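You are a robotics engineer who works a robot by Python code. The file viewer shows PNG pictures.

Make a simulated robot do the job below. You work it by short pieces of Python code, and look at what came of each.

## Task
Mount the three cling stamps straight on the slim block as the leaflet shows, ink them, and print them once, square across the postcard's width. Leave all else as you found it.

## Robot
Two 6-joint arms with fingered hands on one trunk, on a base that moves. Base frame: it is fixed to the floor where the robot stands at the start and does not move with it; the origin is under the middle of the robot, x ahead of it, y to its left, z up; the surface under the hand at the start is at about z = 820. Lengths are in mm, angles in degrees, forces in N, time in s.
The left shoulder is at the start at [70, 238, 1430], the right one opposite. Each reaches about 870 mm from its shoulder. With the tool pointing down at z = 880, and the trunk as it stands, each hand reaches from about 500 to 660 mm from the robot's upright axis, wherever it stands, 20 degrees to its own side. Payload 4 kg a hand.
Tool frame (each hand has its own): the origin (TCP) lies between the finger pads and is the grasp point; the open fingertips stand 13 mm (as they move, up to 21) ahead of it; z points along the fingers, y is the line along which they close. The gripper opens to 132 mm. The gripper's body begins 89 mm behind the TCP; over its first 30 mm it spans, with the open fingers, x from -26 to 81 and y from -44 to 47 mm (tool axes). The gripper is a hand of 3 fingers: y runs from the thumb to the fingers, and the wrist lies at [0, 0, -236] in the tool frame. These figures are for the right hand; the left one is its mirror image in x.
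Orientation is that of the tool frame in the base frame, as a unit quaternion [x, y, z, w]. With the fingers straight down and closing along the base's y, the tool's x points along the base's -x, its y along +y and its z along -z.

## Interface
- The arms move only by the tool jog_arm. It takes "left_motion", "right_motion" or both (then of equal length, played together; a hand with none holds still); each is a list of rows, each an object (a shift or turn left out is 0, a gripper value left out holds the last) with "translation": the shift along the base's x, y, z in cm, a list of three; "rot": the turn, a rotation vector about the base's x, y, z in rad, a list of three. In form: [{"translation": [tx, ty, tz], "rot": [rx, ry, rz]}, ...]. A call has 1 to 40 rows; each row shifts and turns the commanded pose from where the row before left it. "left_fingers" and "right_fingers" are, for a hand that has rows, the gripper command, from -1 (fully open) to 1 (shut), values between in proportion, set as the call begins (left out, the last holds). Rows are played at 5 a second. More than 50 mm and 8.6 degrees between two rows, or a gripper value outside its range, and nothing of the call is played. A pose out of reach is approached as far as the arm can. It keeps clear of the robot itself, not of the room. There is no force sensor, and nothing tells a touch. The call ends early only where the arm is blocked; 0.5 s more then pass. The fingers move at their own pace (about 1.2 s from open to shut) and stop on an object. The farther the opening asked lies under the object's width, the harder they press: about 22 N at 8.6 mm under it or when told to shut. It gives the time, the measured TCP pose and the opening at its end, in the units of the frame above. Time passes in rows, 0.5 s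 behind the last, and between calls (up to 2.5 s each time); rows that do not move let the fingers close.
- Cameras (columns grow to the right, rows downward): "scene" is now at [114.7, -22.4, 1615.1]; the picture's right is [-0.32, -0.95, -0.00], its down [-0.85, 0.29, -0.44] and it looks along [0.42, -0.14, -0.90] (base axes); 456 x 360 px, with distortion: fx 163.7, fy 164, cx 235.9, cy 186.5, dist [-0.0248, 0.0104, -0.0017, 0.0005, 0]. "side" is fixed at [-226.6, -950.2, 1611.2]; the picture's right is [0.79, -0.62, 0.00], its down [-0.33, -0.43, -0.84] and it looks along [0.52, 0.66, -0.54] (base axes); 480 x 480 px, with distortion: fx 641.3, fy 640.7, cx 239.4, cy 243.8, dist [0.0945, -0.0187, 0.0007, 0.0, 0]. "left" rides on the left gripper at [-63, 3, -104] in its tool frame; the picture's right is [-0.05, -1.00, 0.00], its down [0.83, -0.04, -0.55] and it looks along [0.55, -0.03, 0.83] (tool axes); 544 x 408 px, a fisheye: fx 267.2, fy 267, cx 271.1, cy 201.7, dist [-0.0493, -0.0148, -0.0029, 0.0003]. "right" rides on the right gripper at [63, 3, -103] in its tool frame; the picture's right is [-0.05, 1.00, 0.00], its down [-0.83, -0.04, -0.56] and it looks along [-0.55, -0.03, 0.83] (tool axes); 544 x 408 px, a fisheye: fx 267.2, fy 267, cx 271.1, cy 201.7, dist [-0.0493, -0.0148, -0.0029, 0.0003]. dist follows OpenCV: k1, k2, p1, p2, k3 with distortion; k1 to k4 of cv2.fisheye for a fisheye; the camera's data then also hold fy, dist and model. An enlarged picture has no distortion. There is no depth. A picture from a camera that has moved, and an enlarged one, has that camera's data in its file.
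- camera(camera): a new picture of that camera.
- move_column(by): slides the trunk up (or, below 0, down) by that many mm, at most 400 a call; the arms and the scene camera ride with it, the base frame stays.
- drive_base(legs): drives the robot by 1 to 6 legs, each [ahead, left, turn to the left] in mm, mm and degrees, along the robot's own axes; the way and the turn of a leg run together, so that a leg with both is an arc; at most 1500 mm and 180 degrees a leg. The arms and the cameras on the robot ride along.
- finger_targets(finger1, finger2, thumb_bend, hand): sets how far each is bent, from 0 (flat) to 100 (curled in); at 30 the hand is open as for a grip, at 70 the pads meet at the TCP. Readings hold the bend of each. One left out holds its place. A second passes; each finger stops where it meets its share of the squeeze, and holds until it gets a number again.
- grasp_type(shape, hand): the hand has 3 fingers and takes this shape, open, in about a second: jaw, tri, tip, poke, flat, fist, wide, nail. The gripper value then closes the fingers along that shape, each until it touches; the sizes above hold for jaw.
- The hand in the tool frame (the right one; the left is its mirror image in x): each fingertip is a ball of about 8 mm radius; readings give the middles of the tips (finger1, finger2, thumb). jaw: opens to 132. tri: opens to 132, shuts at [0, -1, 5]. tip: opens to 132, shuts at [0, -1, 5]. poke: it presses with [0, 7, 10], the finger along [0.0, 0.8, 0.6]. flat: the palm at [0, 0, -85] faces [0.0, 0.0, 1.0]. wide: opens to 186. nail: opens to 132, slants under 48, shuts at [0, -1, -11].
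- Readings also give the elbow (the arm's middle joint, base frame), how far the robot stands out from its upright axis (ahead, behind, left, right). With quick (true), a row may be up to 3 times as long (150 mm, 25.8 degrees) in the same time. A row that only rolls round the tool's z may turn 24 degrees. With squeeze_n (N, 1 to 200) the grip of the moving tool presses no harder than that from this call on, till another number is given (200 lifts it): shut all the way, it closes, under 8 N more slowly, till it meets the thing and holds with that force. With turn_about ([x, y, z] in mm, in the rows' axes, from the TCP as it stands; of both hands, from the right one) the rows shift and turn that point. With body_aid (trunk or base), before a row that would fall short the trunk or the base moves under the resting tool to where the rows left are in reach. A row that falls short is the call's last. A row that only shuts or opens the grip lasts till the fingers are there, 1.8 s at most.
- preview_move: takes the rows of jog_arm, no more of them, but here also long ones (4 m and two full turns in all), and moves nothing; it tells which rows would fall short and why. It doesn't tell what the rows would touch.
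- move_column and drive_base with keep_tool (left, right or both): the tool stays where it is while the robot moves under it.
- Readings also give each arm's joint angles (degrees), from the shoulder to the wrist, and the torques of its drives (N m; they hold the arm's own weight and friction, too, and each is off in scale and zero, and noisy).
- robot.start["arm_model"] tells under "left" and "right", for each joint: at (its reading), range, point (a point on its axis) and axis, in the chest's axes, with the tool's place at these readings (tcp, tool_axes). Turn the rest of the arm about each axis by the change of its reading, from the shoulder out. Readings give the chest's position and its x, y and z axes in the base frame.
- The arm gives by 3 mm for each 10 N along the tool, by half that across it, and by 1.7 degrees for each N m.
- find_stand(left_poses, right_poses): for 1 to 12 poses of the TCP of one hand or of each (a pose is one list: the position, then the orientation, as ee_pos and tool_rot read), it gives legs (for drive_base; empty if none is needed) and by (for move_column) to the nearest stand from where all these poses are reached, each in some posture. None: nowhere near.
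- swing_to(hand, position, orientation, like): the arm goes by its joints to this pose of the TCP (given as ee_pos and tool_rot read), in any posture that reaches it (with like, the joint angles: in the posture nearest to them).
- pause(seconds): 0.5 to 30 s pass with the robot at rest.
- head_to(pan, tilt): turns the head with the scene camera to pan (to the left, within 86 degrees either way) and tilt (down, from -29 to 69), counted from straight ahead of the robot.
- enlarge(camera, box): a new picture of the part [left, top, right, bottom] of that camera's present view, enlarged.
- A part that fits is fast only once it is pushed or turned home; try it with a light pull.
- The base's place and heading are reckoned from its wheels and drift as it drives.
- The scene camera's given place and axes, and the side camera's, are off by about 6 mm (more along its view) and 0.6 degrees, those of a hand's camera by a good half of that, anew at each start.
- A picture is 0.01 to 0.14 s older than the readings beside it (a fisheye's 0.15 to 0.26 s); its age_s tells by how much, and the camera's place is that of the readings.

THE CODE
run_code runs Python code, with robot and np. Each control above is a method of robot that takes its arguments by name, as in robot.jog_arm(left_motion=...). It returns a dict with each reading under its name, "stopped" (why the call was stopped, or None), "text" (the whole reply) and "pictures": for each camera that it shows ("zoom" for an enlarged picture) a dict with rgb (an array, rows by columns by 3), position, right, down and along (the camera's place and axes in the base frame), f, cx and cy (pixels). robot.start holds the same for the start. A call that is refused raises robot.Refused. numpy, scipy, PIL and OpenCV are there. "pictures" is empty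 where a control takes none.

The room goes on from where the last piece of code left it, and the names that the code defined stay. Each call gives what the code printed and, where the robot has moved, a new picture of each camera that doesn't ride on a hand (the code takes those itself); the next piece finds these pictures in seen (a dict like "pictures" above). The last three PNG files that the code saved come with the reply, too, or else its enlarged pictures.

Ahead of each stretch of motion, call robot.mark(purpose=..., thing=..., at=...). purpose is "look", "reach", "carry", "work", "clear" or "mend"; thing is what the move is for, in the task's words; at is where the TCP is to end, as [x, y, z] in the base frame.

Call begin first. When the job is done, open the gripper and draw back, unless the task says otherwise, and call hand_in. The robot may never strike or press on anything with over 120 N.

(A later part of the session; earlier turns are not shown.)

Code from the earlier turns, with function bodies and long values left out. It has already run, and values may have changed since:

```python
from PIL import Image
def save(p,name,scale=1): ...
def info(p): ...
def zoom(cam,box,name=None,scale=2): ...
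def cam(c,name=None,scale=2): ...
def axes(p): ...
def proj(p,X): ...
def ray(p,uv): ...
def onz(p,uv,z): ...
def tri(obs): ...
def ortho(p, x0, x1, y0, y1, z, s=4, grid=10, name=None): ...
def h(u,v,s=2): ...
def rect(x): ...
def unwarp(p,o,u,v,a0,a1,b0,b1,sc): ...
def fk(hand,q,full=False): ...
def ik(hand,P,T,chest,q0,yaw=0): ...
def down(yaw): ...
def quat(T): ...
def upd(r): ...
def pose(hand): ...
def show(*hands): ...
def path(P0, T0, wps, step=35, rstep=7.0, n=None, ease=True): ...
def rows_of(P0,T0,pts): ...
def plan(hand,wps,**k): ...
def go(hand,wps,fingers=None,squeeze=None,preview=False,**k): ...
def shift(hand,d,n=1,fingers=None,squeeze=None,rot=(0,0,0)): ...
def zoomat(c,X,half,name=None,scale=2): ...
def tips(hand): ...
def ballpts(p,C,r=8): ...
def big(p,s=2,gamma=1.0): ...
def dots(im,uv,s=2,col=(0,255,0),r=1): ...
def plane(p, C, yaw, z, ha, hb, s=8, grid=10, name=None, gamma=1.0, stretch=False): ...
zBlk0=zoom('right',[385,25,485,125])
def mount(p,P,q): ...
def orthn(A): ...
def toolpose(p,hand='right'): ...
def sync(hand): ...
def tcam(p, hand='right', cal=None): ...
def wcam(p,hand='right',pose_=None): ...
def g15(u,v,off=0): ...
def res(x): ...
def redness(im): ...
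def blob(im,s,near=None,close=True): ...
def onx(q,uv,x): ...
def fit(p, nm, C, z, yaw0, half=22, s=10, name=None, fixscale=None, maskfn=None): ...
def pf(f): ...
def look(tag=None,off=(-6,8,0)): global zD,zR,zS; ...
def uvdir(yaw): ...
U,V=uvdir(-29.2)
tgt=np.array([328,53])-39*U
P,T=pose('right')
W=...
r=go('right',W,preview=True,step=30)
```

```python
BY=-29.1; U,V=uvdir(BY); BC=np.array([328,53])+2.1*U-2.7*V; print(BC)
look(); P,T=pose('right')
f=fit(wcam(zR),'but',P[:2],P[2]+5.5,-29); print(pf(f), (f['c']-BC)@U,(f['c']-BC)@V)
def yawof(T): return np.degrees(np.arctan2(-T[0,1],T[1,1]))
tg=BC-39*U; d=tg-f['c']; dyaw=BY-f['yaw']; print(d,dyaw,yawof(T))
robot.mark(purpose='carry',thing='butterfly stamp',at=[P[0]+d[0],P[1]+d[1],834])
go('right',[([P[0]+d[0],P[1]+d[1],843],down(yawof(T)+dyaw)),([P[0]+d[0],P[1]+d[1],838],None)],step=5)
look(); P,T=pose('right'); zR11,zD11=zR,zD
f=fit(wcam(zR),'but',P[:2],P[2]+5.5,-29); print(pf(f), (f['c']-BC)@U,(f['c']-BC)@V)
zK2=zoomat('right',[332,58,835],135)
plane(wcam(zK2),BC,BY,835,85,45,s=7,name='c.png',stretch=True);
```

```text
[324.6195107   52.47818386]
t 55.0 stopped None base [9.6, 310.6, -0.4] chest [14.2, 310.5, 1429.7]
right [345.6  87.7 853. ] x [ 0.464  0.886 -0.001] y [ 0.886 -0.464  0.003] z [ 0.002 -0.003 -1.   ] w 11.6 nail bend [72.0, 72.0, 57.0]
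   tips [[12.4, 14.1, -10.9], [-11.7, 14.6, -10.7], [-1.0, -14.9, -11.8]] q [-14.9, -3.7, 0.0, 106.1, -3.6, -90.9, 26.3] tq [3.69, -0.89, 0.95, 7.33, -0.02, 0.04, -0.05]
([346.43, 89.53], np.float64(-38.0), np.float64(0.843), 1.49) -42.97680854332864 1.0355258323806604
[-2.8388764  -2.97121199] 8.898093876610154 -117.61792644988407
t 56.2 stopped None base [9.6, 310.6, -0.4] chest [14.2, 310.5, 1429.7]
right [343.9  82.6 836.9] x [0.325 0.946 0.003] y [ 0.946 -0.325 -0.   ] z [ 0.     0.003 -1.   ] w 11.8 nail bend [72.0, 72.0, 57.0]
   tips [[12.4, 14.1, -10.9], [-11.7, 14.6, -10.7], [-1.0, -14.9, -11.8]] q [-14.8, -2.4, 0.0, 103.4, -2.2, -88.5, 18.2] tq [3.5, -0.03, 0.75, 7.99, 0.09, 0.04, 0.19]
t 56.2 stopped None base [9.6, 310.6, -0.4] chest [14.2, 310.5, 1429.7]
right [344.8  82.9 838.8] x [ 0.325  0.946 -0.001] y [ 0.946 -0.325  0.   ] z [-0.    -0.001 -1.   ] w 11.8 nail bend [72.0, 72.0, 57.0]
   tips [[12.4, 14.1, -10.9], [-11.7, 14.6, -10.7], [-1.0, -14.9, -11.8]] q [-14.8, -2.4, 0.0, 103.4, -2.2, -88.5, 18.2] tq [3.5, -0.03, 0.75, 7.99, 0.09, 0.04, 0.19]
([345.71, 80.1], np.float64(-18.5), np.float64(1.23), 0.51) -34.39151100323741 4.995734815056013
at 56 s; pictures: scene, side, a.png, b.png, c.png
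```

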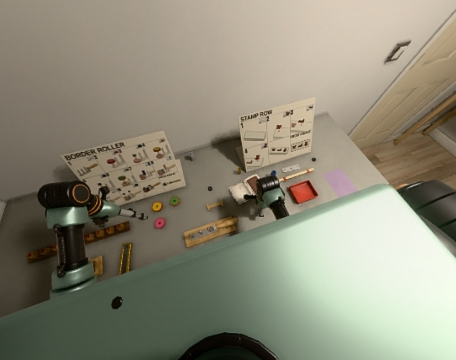

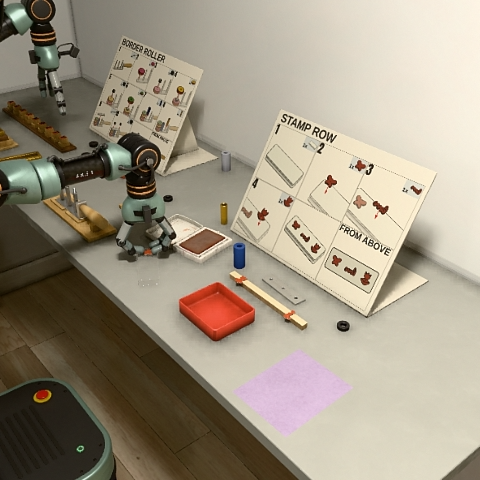

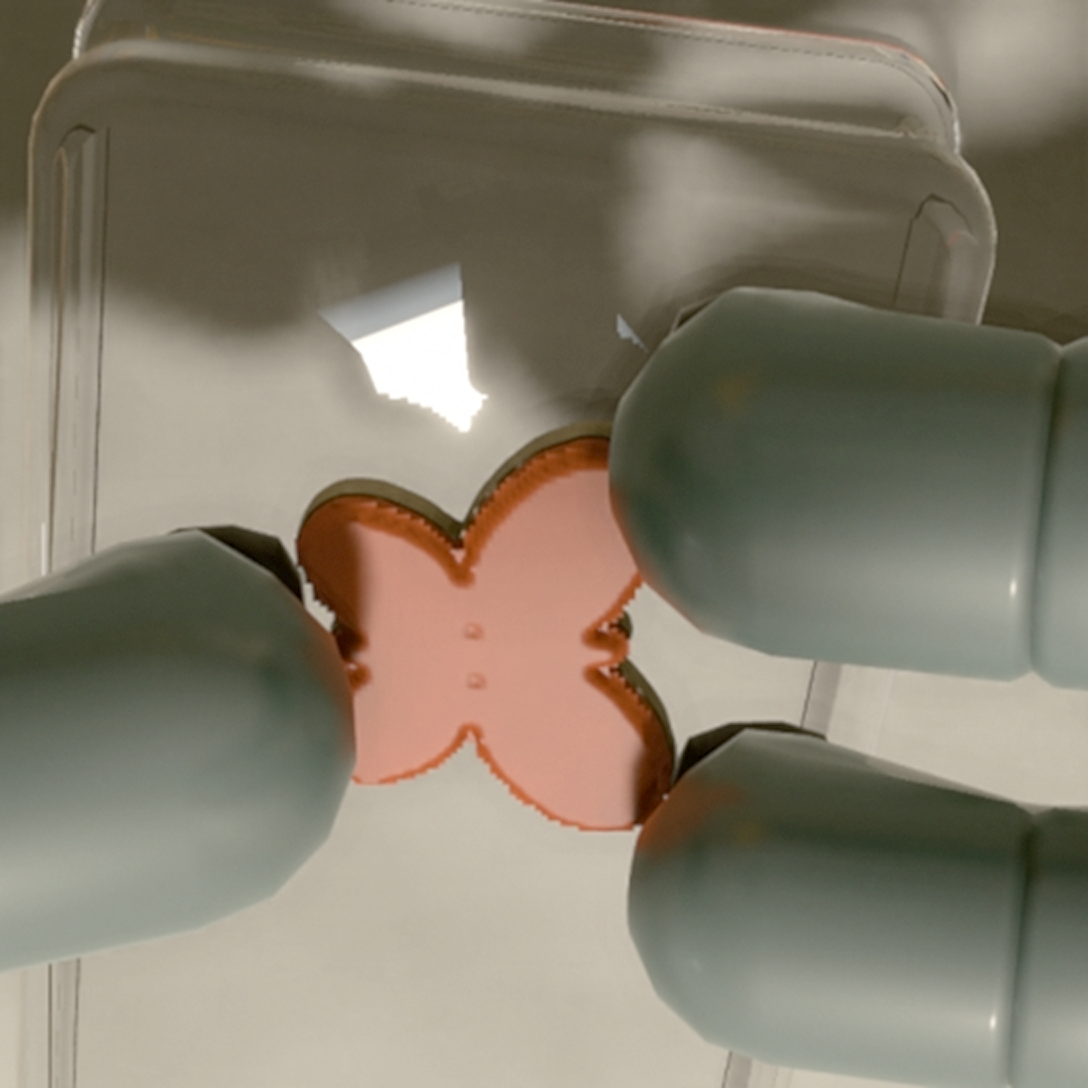

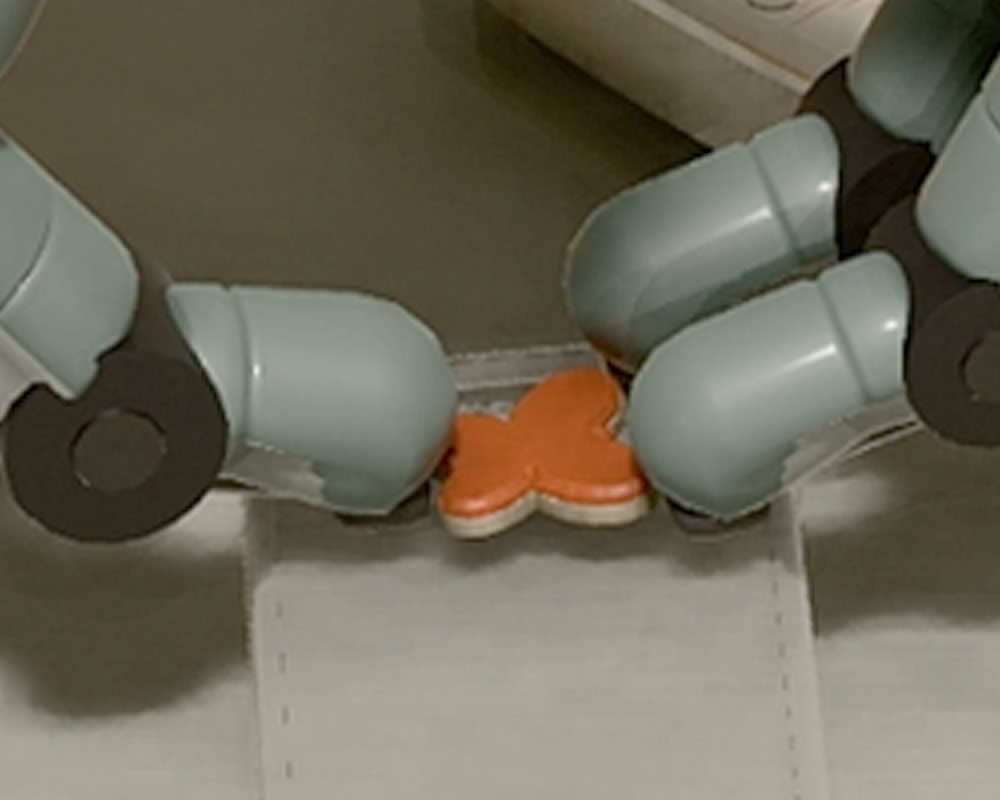

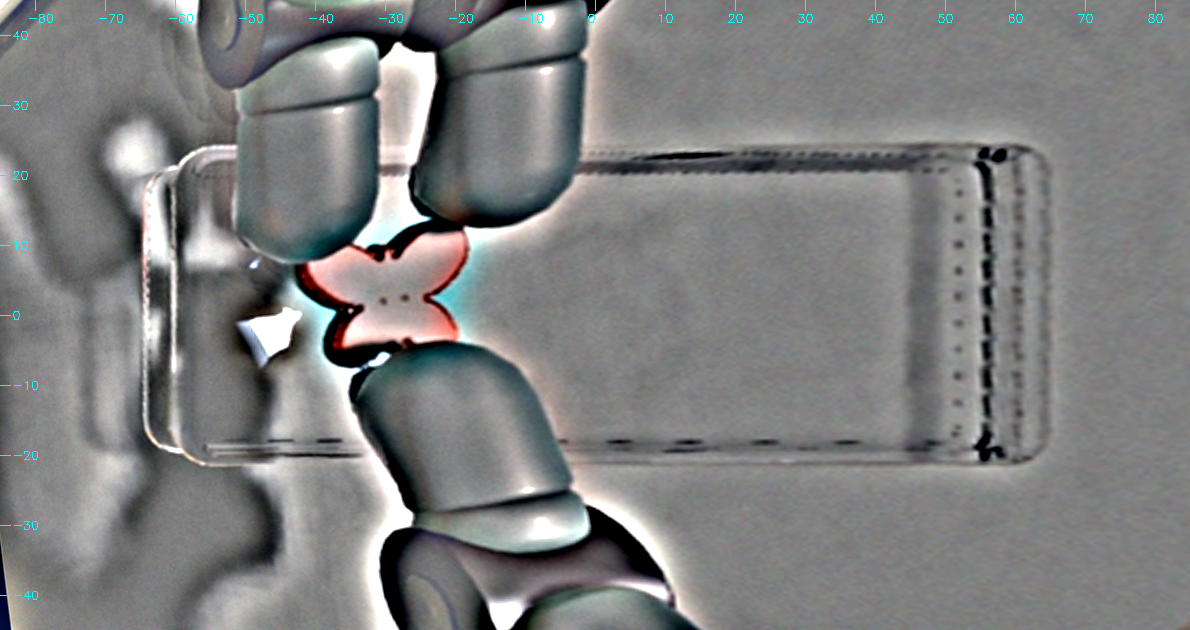

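```python
THR=[0.25]
def redness(im):
    g=im.astype(np.float32); return np.clip(((g[...,0]-g[...,1])/(g[...,0]+g[...,1]+10)-THR[0])/0.1+0.5,0,1)
THR[0]=0.15
P,T=pose('right')
for dz in (4.5,5.5,6.5):
    f=fit(wcam(zR11),'but',P[:2],P[2]+dz,-20); print(pf(f), round((f['c']-BC)@U,2),round((f['c']-BC)@V,2), np.round(T.T@(np.r_[f['c'],P[2]+dz]-P),2), round(f['yaw']-yawof(T),1))
Image.fromarray(f['im']).save('a.png')
zK3=zoomat('right',[P[0]+8,P[1]+14,835],80)
plane(wcam(zK3),BC-39*U,BY,835.7,30,30,s=16,grid=5,name='b.png',gamma=.7);
```

```text
([343.75, 82.0], np.float64(-20.4), np.float64(1.039), 0.32) -35.1 2.36 [-1.2  -0.69 -4.5 ] 88.5
([343.97, 82.61], np.float64(-20.6), np.float64(1.026), 0.29) -35.74 2.26 [-0.55 -0.69 -5.5 ] 88.4
([344.32, 83.25], np.float64(-20.7), np.float64(1.019), 0.35) -36.47 2.25 [ 0.17 -0.56 -6.5 ] 88.2
at 56 s; pictures: a.png, b.png
```

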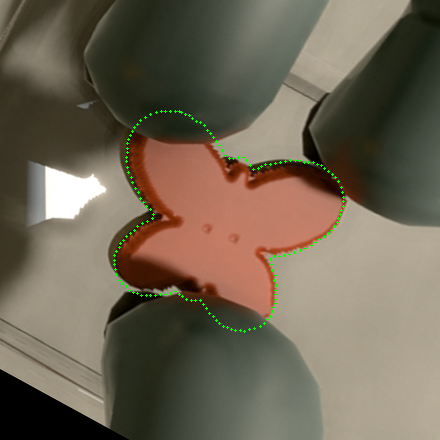

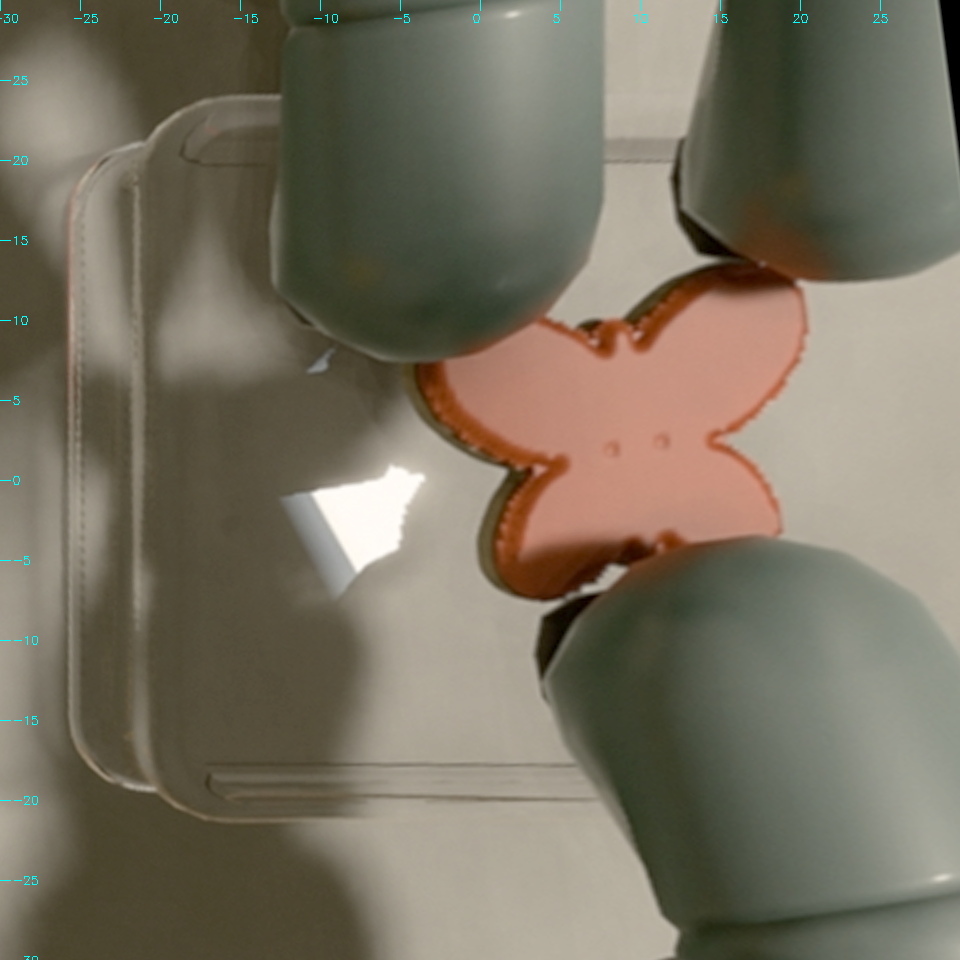

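```python
robot.mark(purpose='mend',thing='butterfly stamp',at=[345.5,86,835.5])
d=-3.4*U-0.85*V
shift('right',[d[0],d[1],-3.0],3,rot=(0,0,np.radians(-8.5)))
def placecheck(nm,u0,dz=5.5,zt=835.7,half=30):
    global f,zK
    look(); P,T=pose('right')
    f=fit(wcam(zR),nm,P[:2],P[2]+dz,BY); print(pf(f),'u',round((f['c']-BC)@U,2),'v',round((f['c']-BC)@V,2),'yaw',round(f['yaw']-BY,1))
    zK=zoomat('right',P+T@[12,0,0],85)
    im=plane(wcam(zK),BC+u0*U,BY,zt,half,30,s=15,grid=5,gamma=.7)
    Image.fromarray(im).save('c.png')
placecheck('but',-39)
```

```text
t 57.2 stopped None base [9.6, 310.6, -0.4] chest [13.4, 311.3, 1430.0]
right [345.2  85.1 836.7] x [0.455 0.89  0.   ] y [ 0.89  -0.455  0.   ] z [ 0.  0. -1.] w 12.6 nail bend [72.0, 72.0, 56.0]
   tips [[11.9, 13.7, -9.2], [-12.5, 14.2, -12.2], [-1.0, -14.9, -11.8]] q [-14.4, -3.0, 0.0, 102.6, -2.8, -88.1, 26.3] tq [3.52, -1.65, 0.58, 6.44, 0.12, 0.06, 0.21]
t 57.2 stopped None base [9.6, 310.6, -0.4] chest [13.4, 311.3, 1430.0]
right [345.   85.6 835.4] x [ 0.456  0.89  -0.001] y [ 0.89  -0.456  0.001] z [ 0.    -0.002 -1.   ] w 12.6 nail bend [72.0, 72.0, 56.0]
   tips [[11.9, 13.7, -9.2], [-12.5, 14.2, -12.2], [-1.0, -14.9, -11.8]] q [-14.4, -3.0, 0.0, 102.6, -2.8, -88.1, 26.3] tq [3.52, -1.65, 0.58, 6.44, 0.12, 0.06, 0.21]
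([344.15, 85.24], np.float64(-27.6), np.float64(1.024), 0.32) u -38.13 v 1.13 yaw 1.5
at 57 s; pictures: scene, side, a.png, b.png, c.png
```

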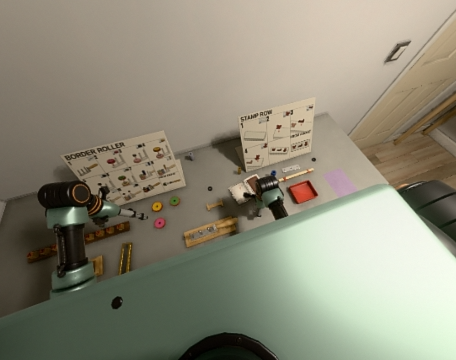

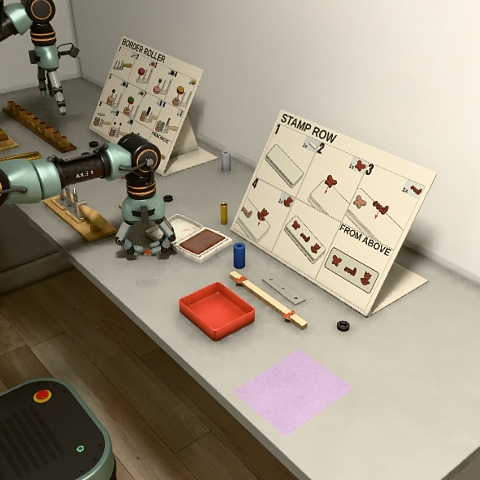

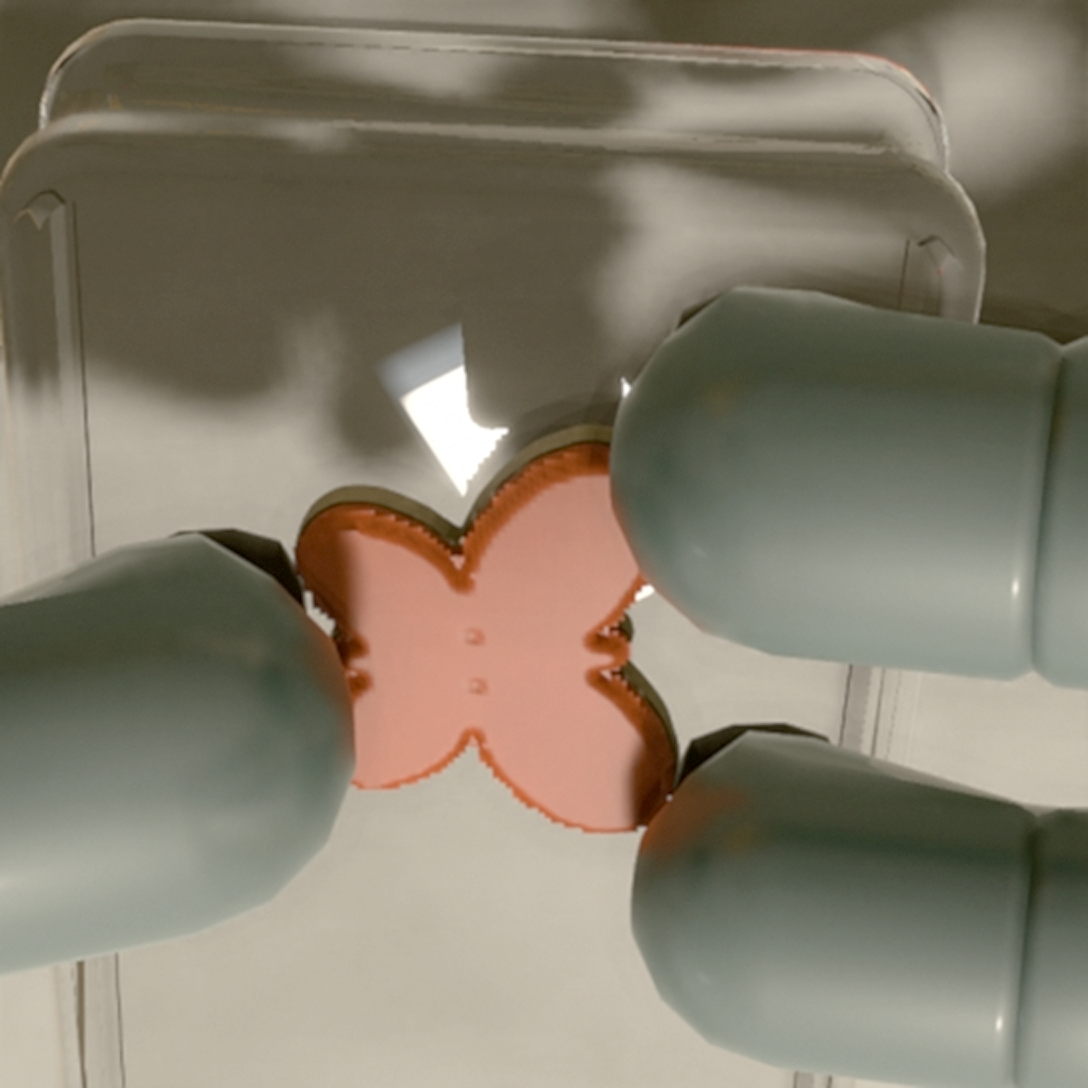

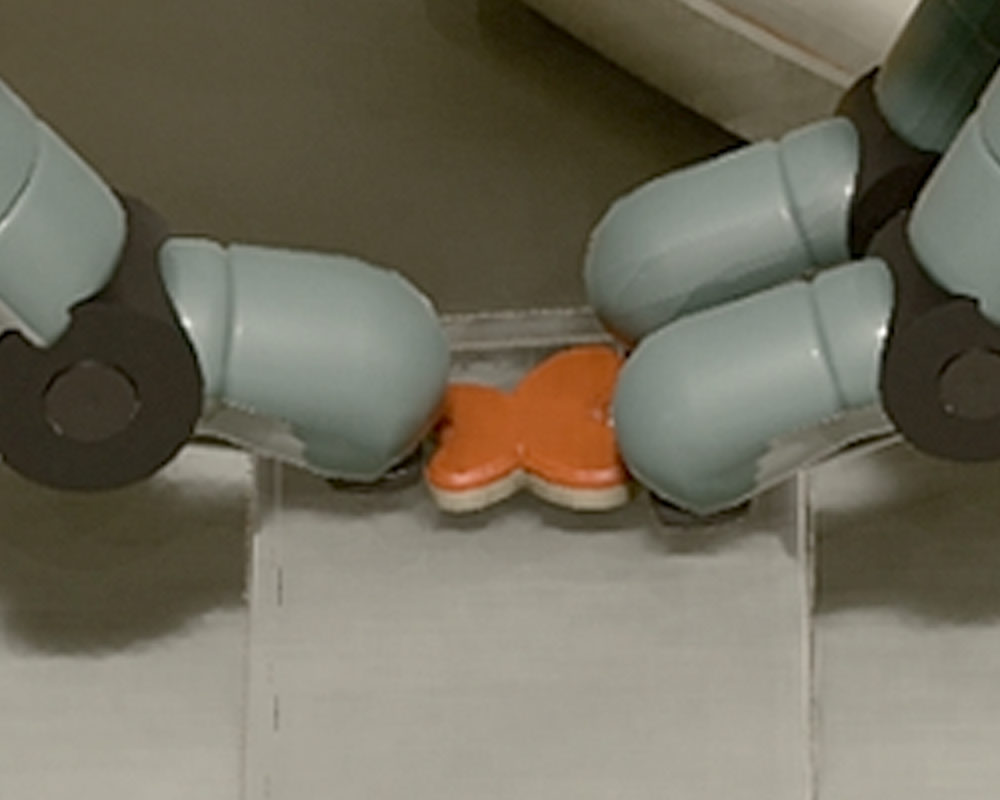

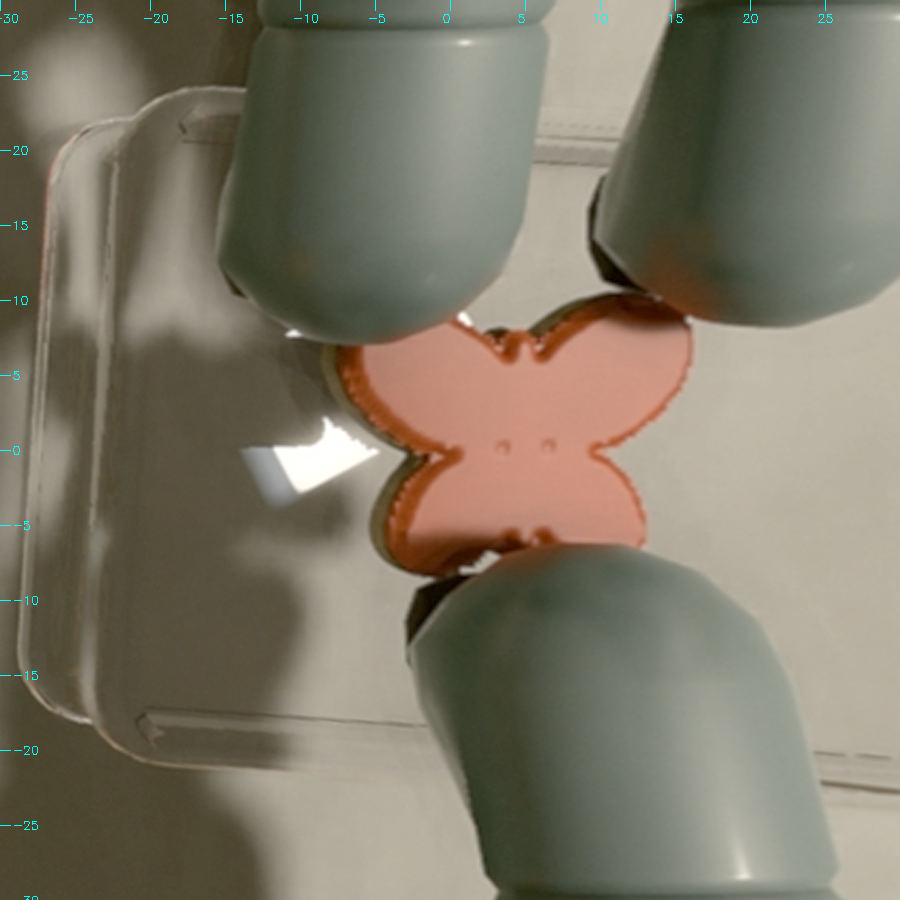

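```python
zK4=zoomat('right',[332,58,835],140)
plane(wcam(zK4),BC,BY,837,85,45,s=7,name='a.png',stretch=True);
zD12=zoomat('side',[325,55,835],45,'b.png')
im=plane(wcam(zK),BC-39*U,BY-3,837.5,30,30,s=15,grid=5,gamma=.7,name='c.png')
```

```text
at 57 s; pictures: a.png, b.png, c.png
```

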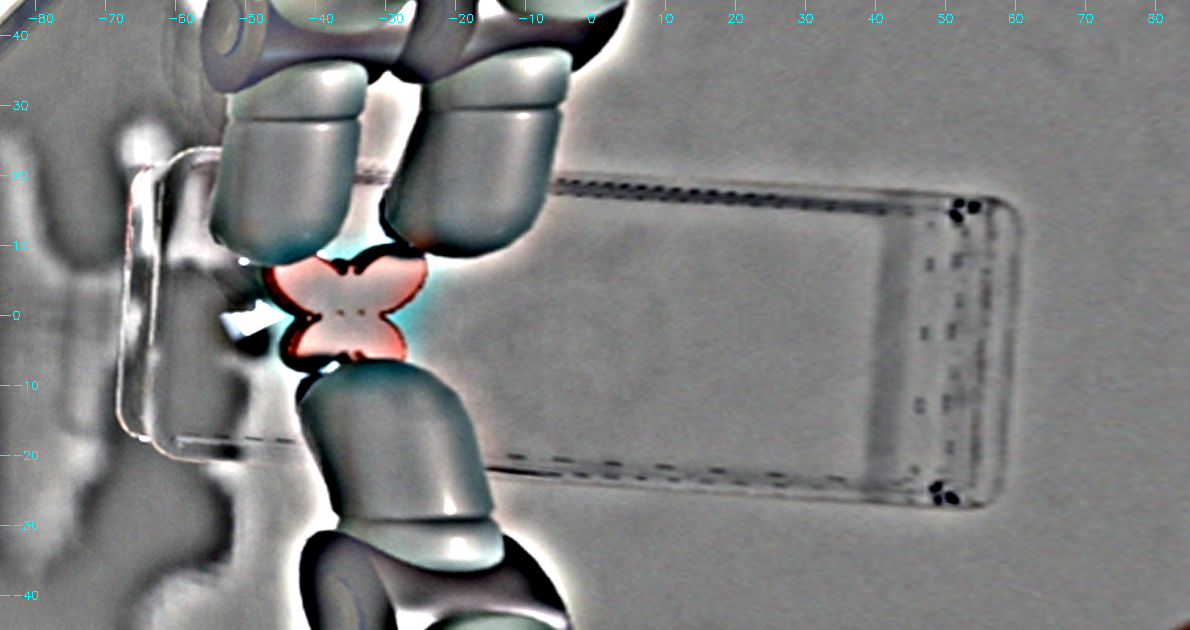

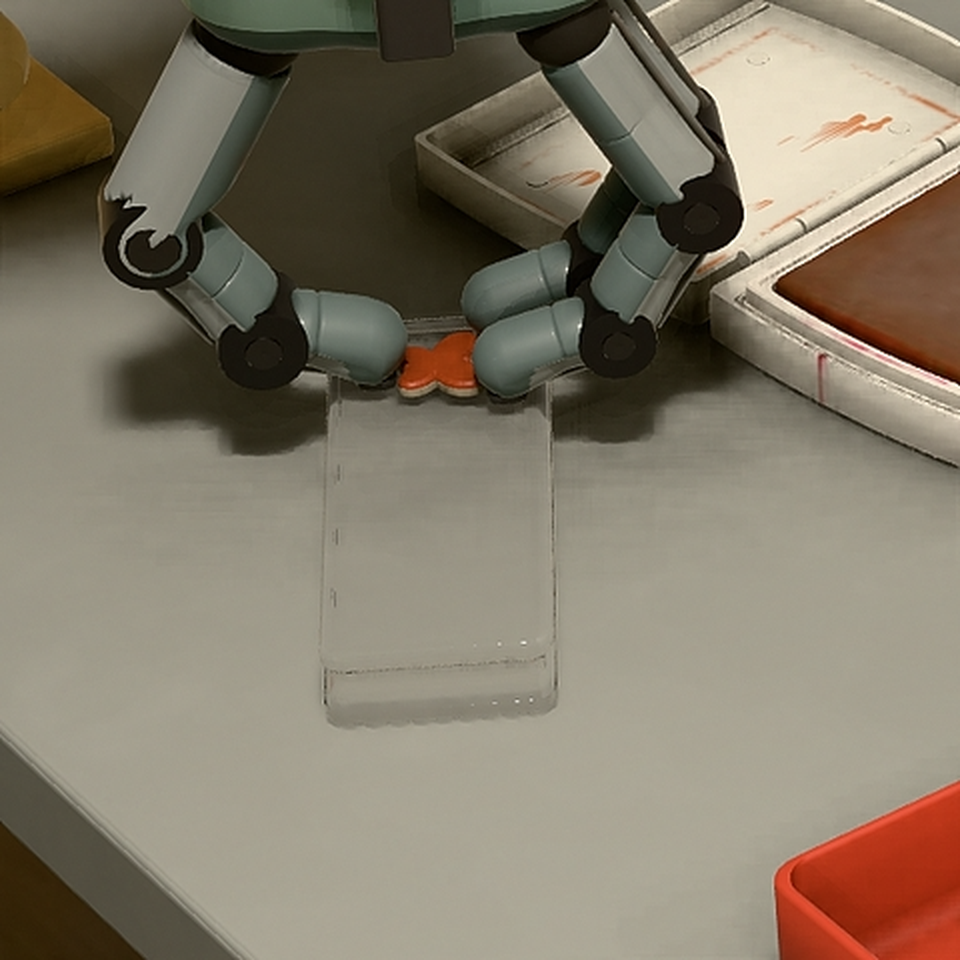

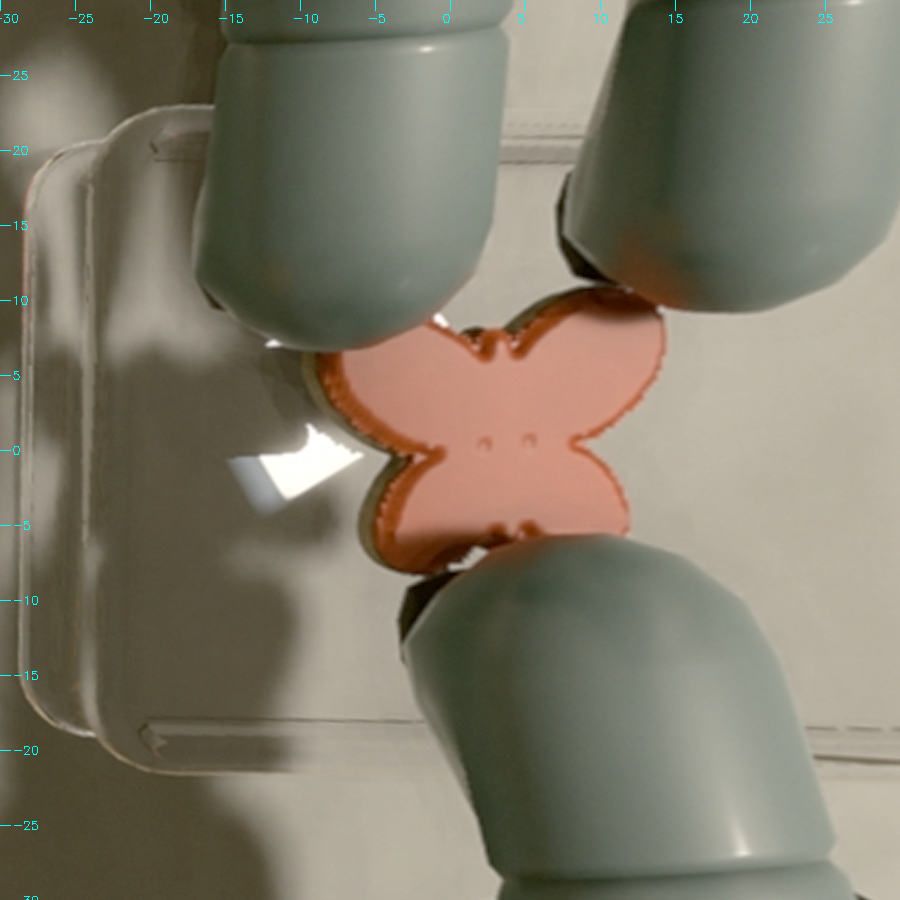

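```python
shift('right',[0,0,3.5],2)
BY=-32.8; U,V=uvdir(BY)
placecheck('but',-39,zt=837)
zK5=zoomat('right',[332,58,835],140)
plane(wcam(zK5),BC,BY,837,85,45,s=7,name='c.png',stretch=True);
```

```text
t 57.9 stopped None base [9.6, 310.6, -0.4] chest [13.8, 311.2, 1429.9]
right [345.5  86.1 837.2] x [ 0.457  0.89  -0.001] y [ 0.89  -0.457 -0.003] z [-0.003  0.001 -1.   ] w 12.1 nail bend [72.0, 72.0, 56.0]
   tips [[11.9, 13.7, -9.2], [-12.5, 14.2, -12.2], [-1.0, -14.9, -11.8]] q [-14.6, -3.0, 0.0, 103.2, -2.9, -88.6, 26.3] tq [3.54, -1.58, 0.48, 7.9, -0.08, -0.09, 0.04]
t 57.9 stopped None base [9.6, 310.6, -0.4] chest [13.8, 311.2, 1429.9]
right [345.   86.1 838. ] x [ 0.457  0.89  -0.001] y [ 0.89  -0.457 -0.   ] z [-0.001 -0.001 -1.   ] w 12.1 nail bend [72.0, 72.0, 56.0]
   tips [[11.9, 13.7, -9.2], [-12.5, 14.2, -12.2], [-1.0, -14.9, -11.8]] q [-14.6, -3.0, 0.0, 103.2, -2.9, -88.6, 26.3] tq [3.54, -1.58, 0.48, 7.9, -0.08, -0.09, 0.04]
([344.13, 85.71], np.float64(-28.3), np.float64(1.026), 0.3) u -38.5 v -1.6 yaw 4.5
at 58 s; pictures: scene, side, a.png, b.png, c.png
```

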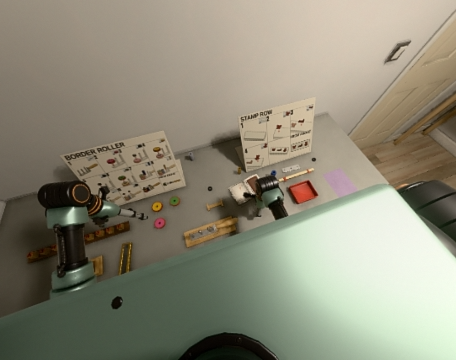

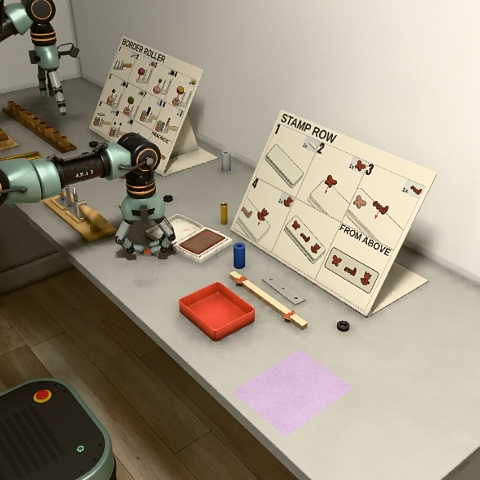

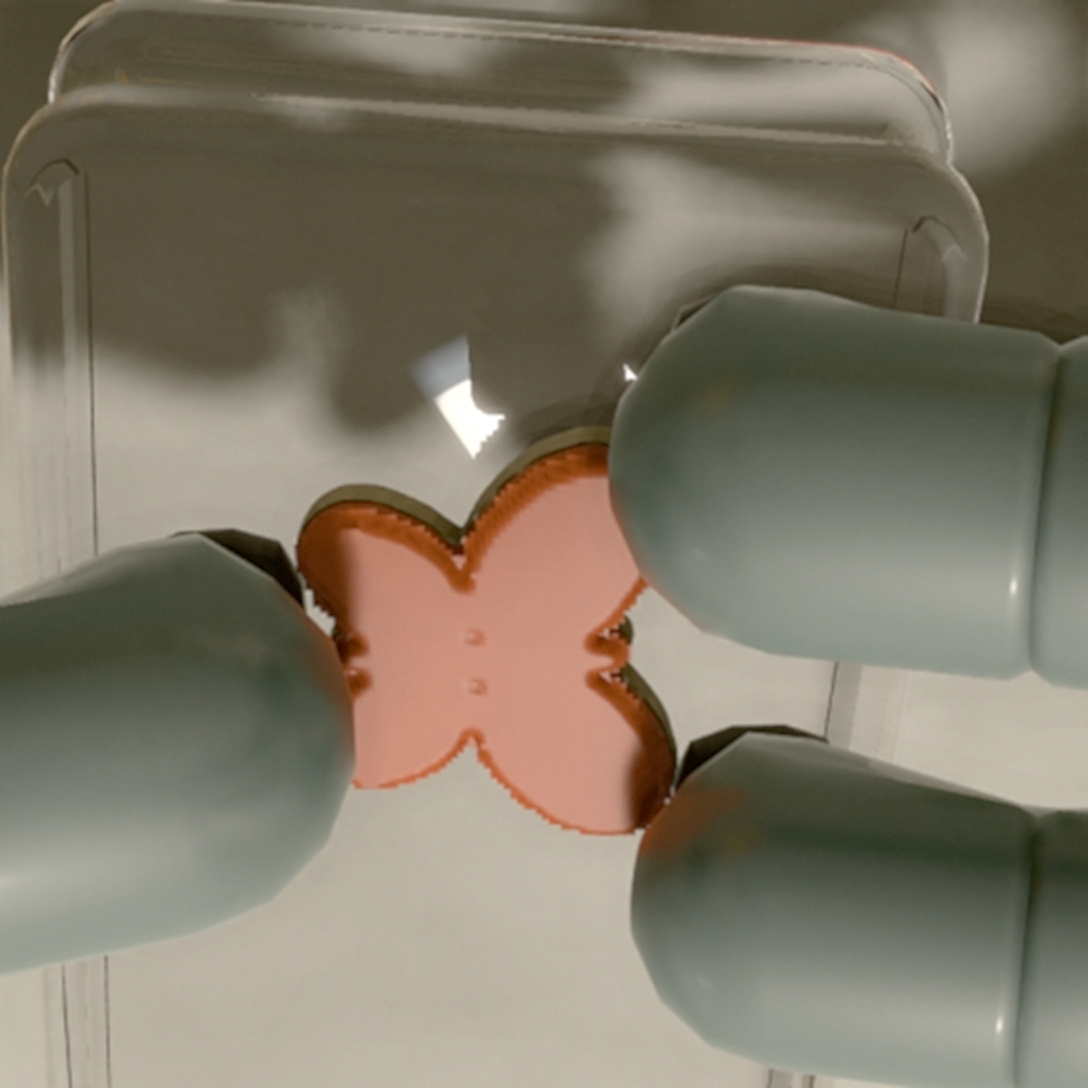

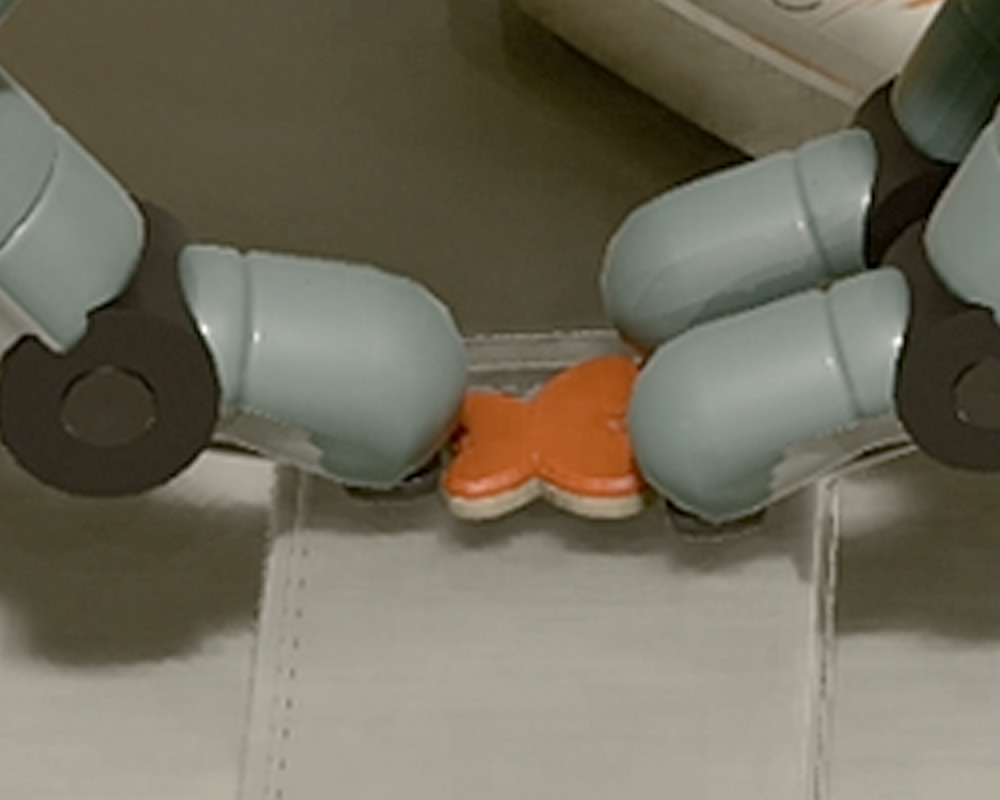

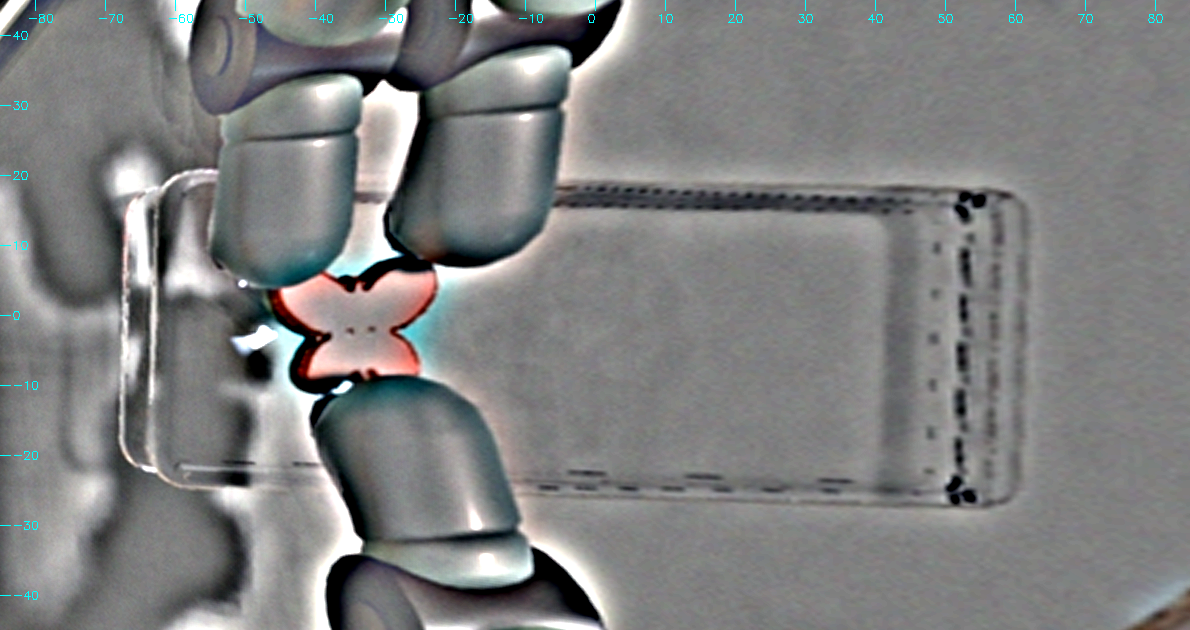

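```python
d=-3.2*U-0.5*V
rows=[{'translation':[0,0,0.3]},{'translation':[d[0]/20,d[1]/20,0],'rot':[0,0,np.radians(-5.9/2)]},{'translation':[d[0]/20,d[1]/20,0],'rot':[0,0,np.radians(-5.9/2)]}]
upd(robot.jog_arm(right_motion=rows))
BC=BC-2.6*U-3.1*V; BY=-34.2; U,V=uvdir(BY); print(BC)
placecheck('but',-39,zt=838.5)
zK5=zoomat('right',[332,58,835],140)
plane(wcam(zK5),BC,BY,838.5,85,45,s=7,name='b.png',stretch=True);
```

```text
[323.42219557  56.34295248]
t 58.9 stopped None base [9.6, 310.6, -0.4] chest [14.2, 310.7, 1430.7]
right [346.   89.3 841.8] x [0.546 0.838 0.003] y [ 0.838 -0.546 -0.004] z [-0.002  0.004 -1.   ] w 12.0 nail bend [72.0, 72.0, 56.0]
   tips [[11.9, 13.7, -9.2], [-11.4, 13.8, -11.0], [-1.0, -14.9, -11.8]] q [-14.5, -3.3, 0.0, 103.7, -2.9, -89.2, 32.1] tq [4.44, -1.52, 0.8, 8.14, -0.01, -0.04, 0.08]
([345.03, 89.01], np.float64(-34.4), np.float64(1.021), 0.3) u -39.16 v -0.49 yaw -0.2
at 59 s; pictures: scene, side, a.png, c.png, b.png
```

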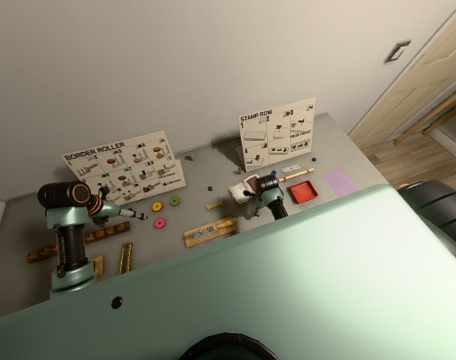

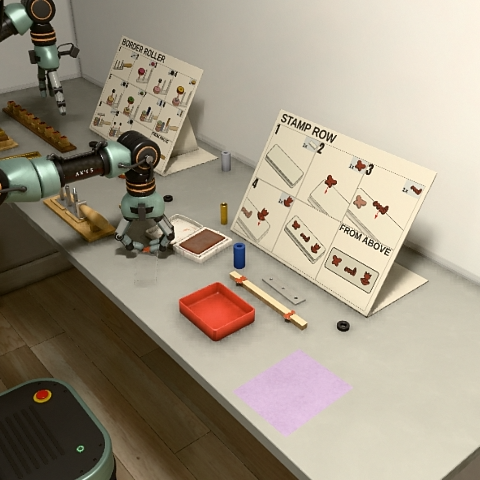

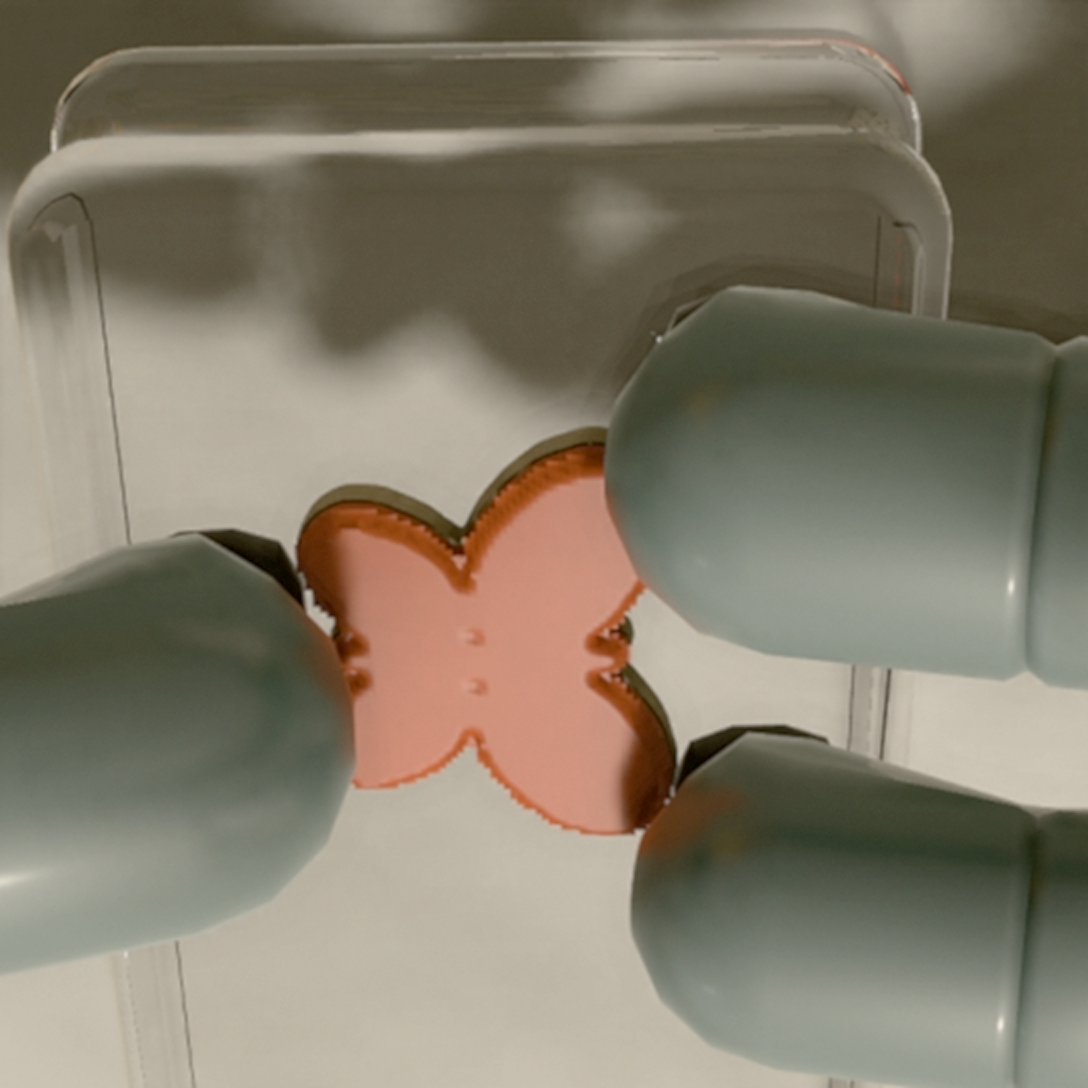

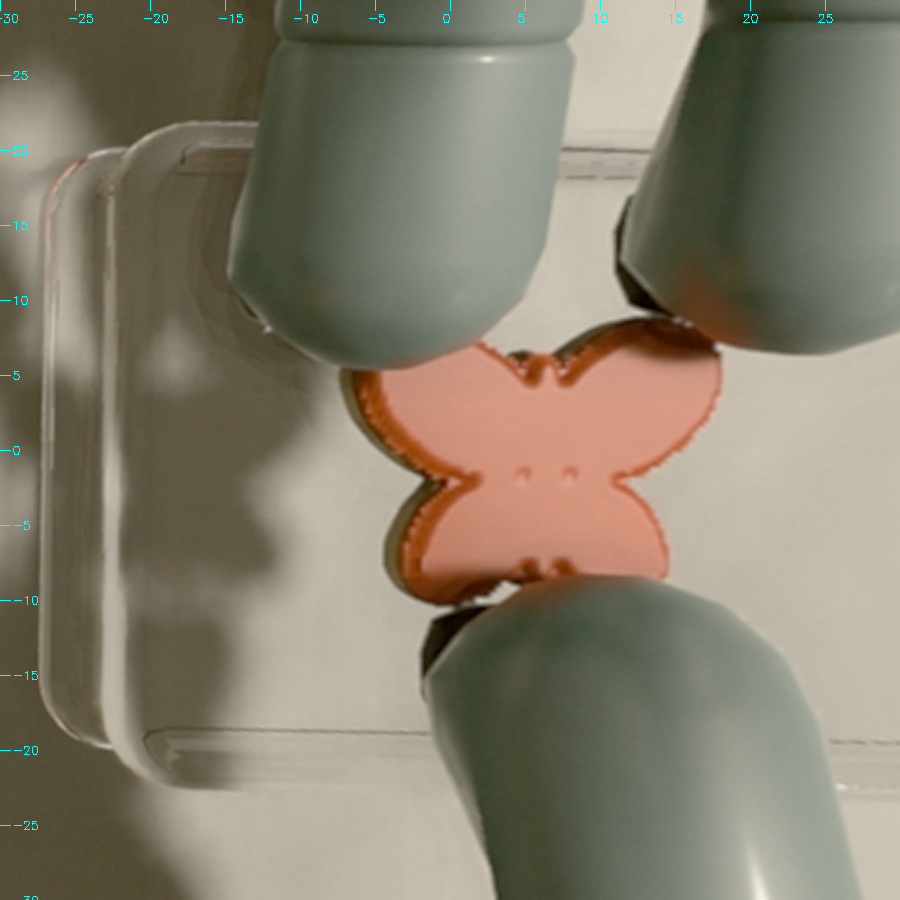

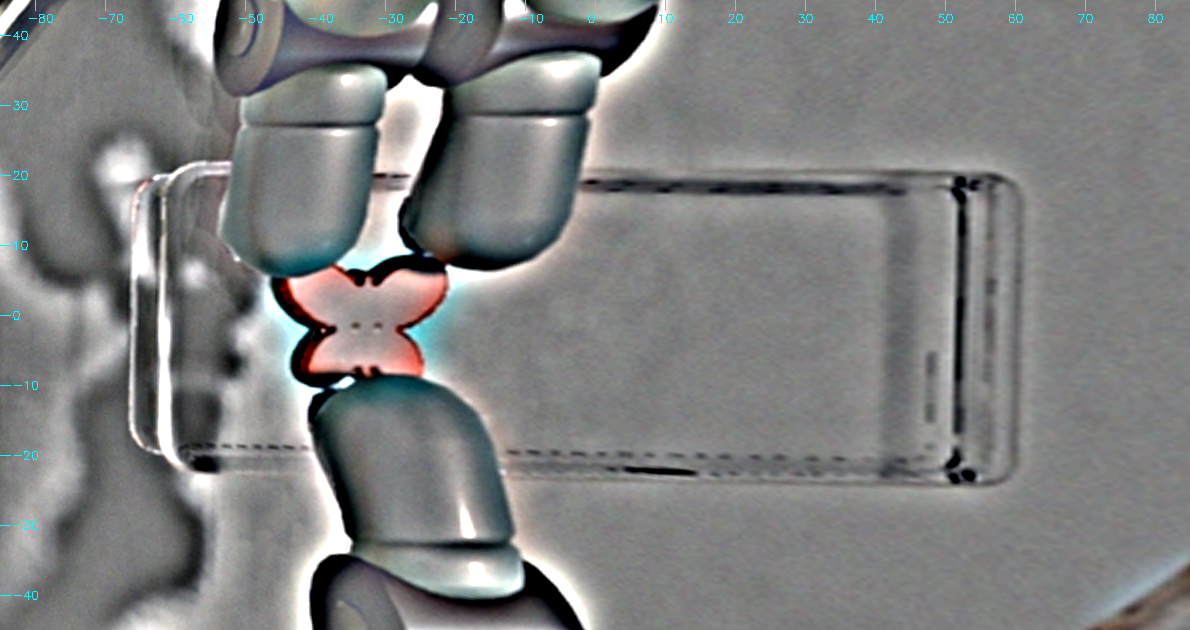

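```python
robot.mark(purpose='carry',thing='butterfly stamp',at=[346,89.3,837.5])
upd(robot.jog_arm(right_motion=[{'translation':[0,0,-0.15],'rot':[0,0,np.radians(-0.5)]},{'translation':[0,0,-0.15]},{'translation':[0,0,-0.09]}]))
BC=BC-0.4*U-0.9*V; BY=-34.95; U,V=uvdir(BY)
placecheck('but',-39,zt=837.5); zR13=zR
```

```text
t 59.7 stopped None base [9.6, 310.6, -0.4] chest [14.2, 310.6, 1430.7]
right [347.7  87.9 836.6] x [0.553 0.833 0.   ] y [ 0.833 -0.553 -0.003] z [-0.002  0.002 -1.   ] w 11.7 nail bend [72.0, 72.0, 56.0]
   tips [[11.9, 13.7, -9.2], [-11.4, 13.8, -11.0], [-1.0, -14.9, -11.8]] q [-14.2, -3.4, 0.0, 102.7, -3.0, -88.5, 32.7] tq [4.05, -0.95, 0.53, 7.86, 0.1, 0.09, 0.11]
([346.89, 87.74], np.float64(-34.8), np.float64(0.999), 0.23) u -38.79 v 2.16 yaw 0.1
at 60 s; pictures: scene, side, a.png, b.png, c.png
```

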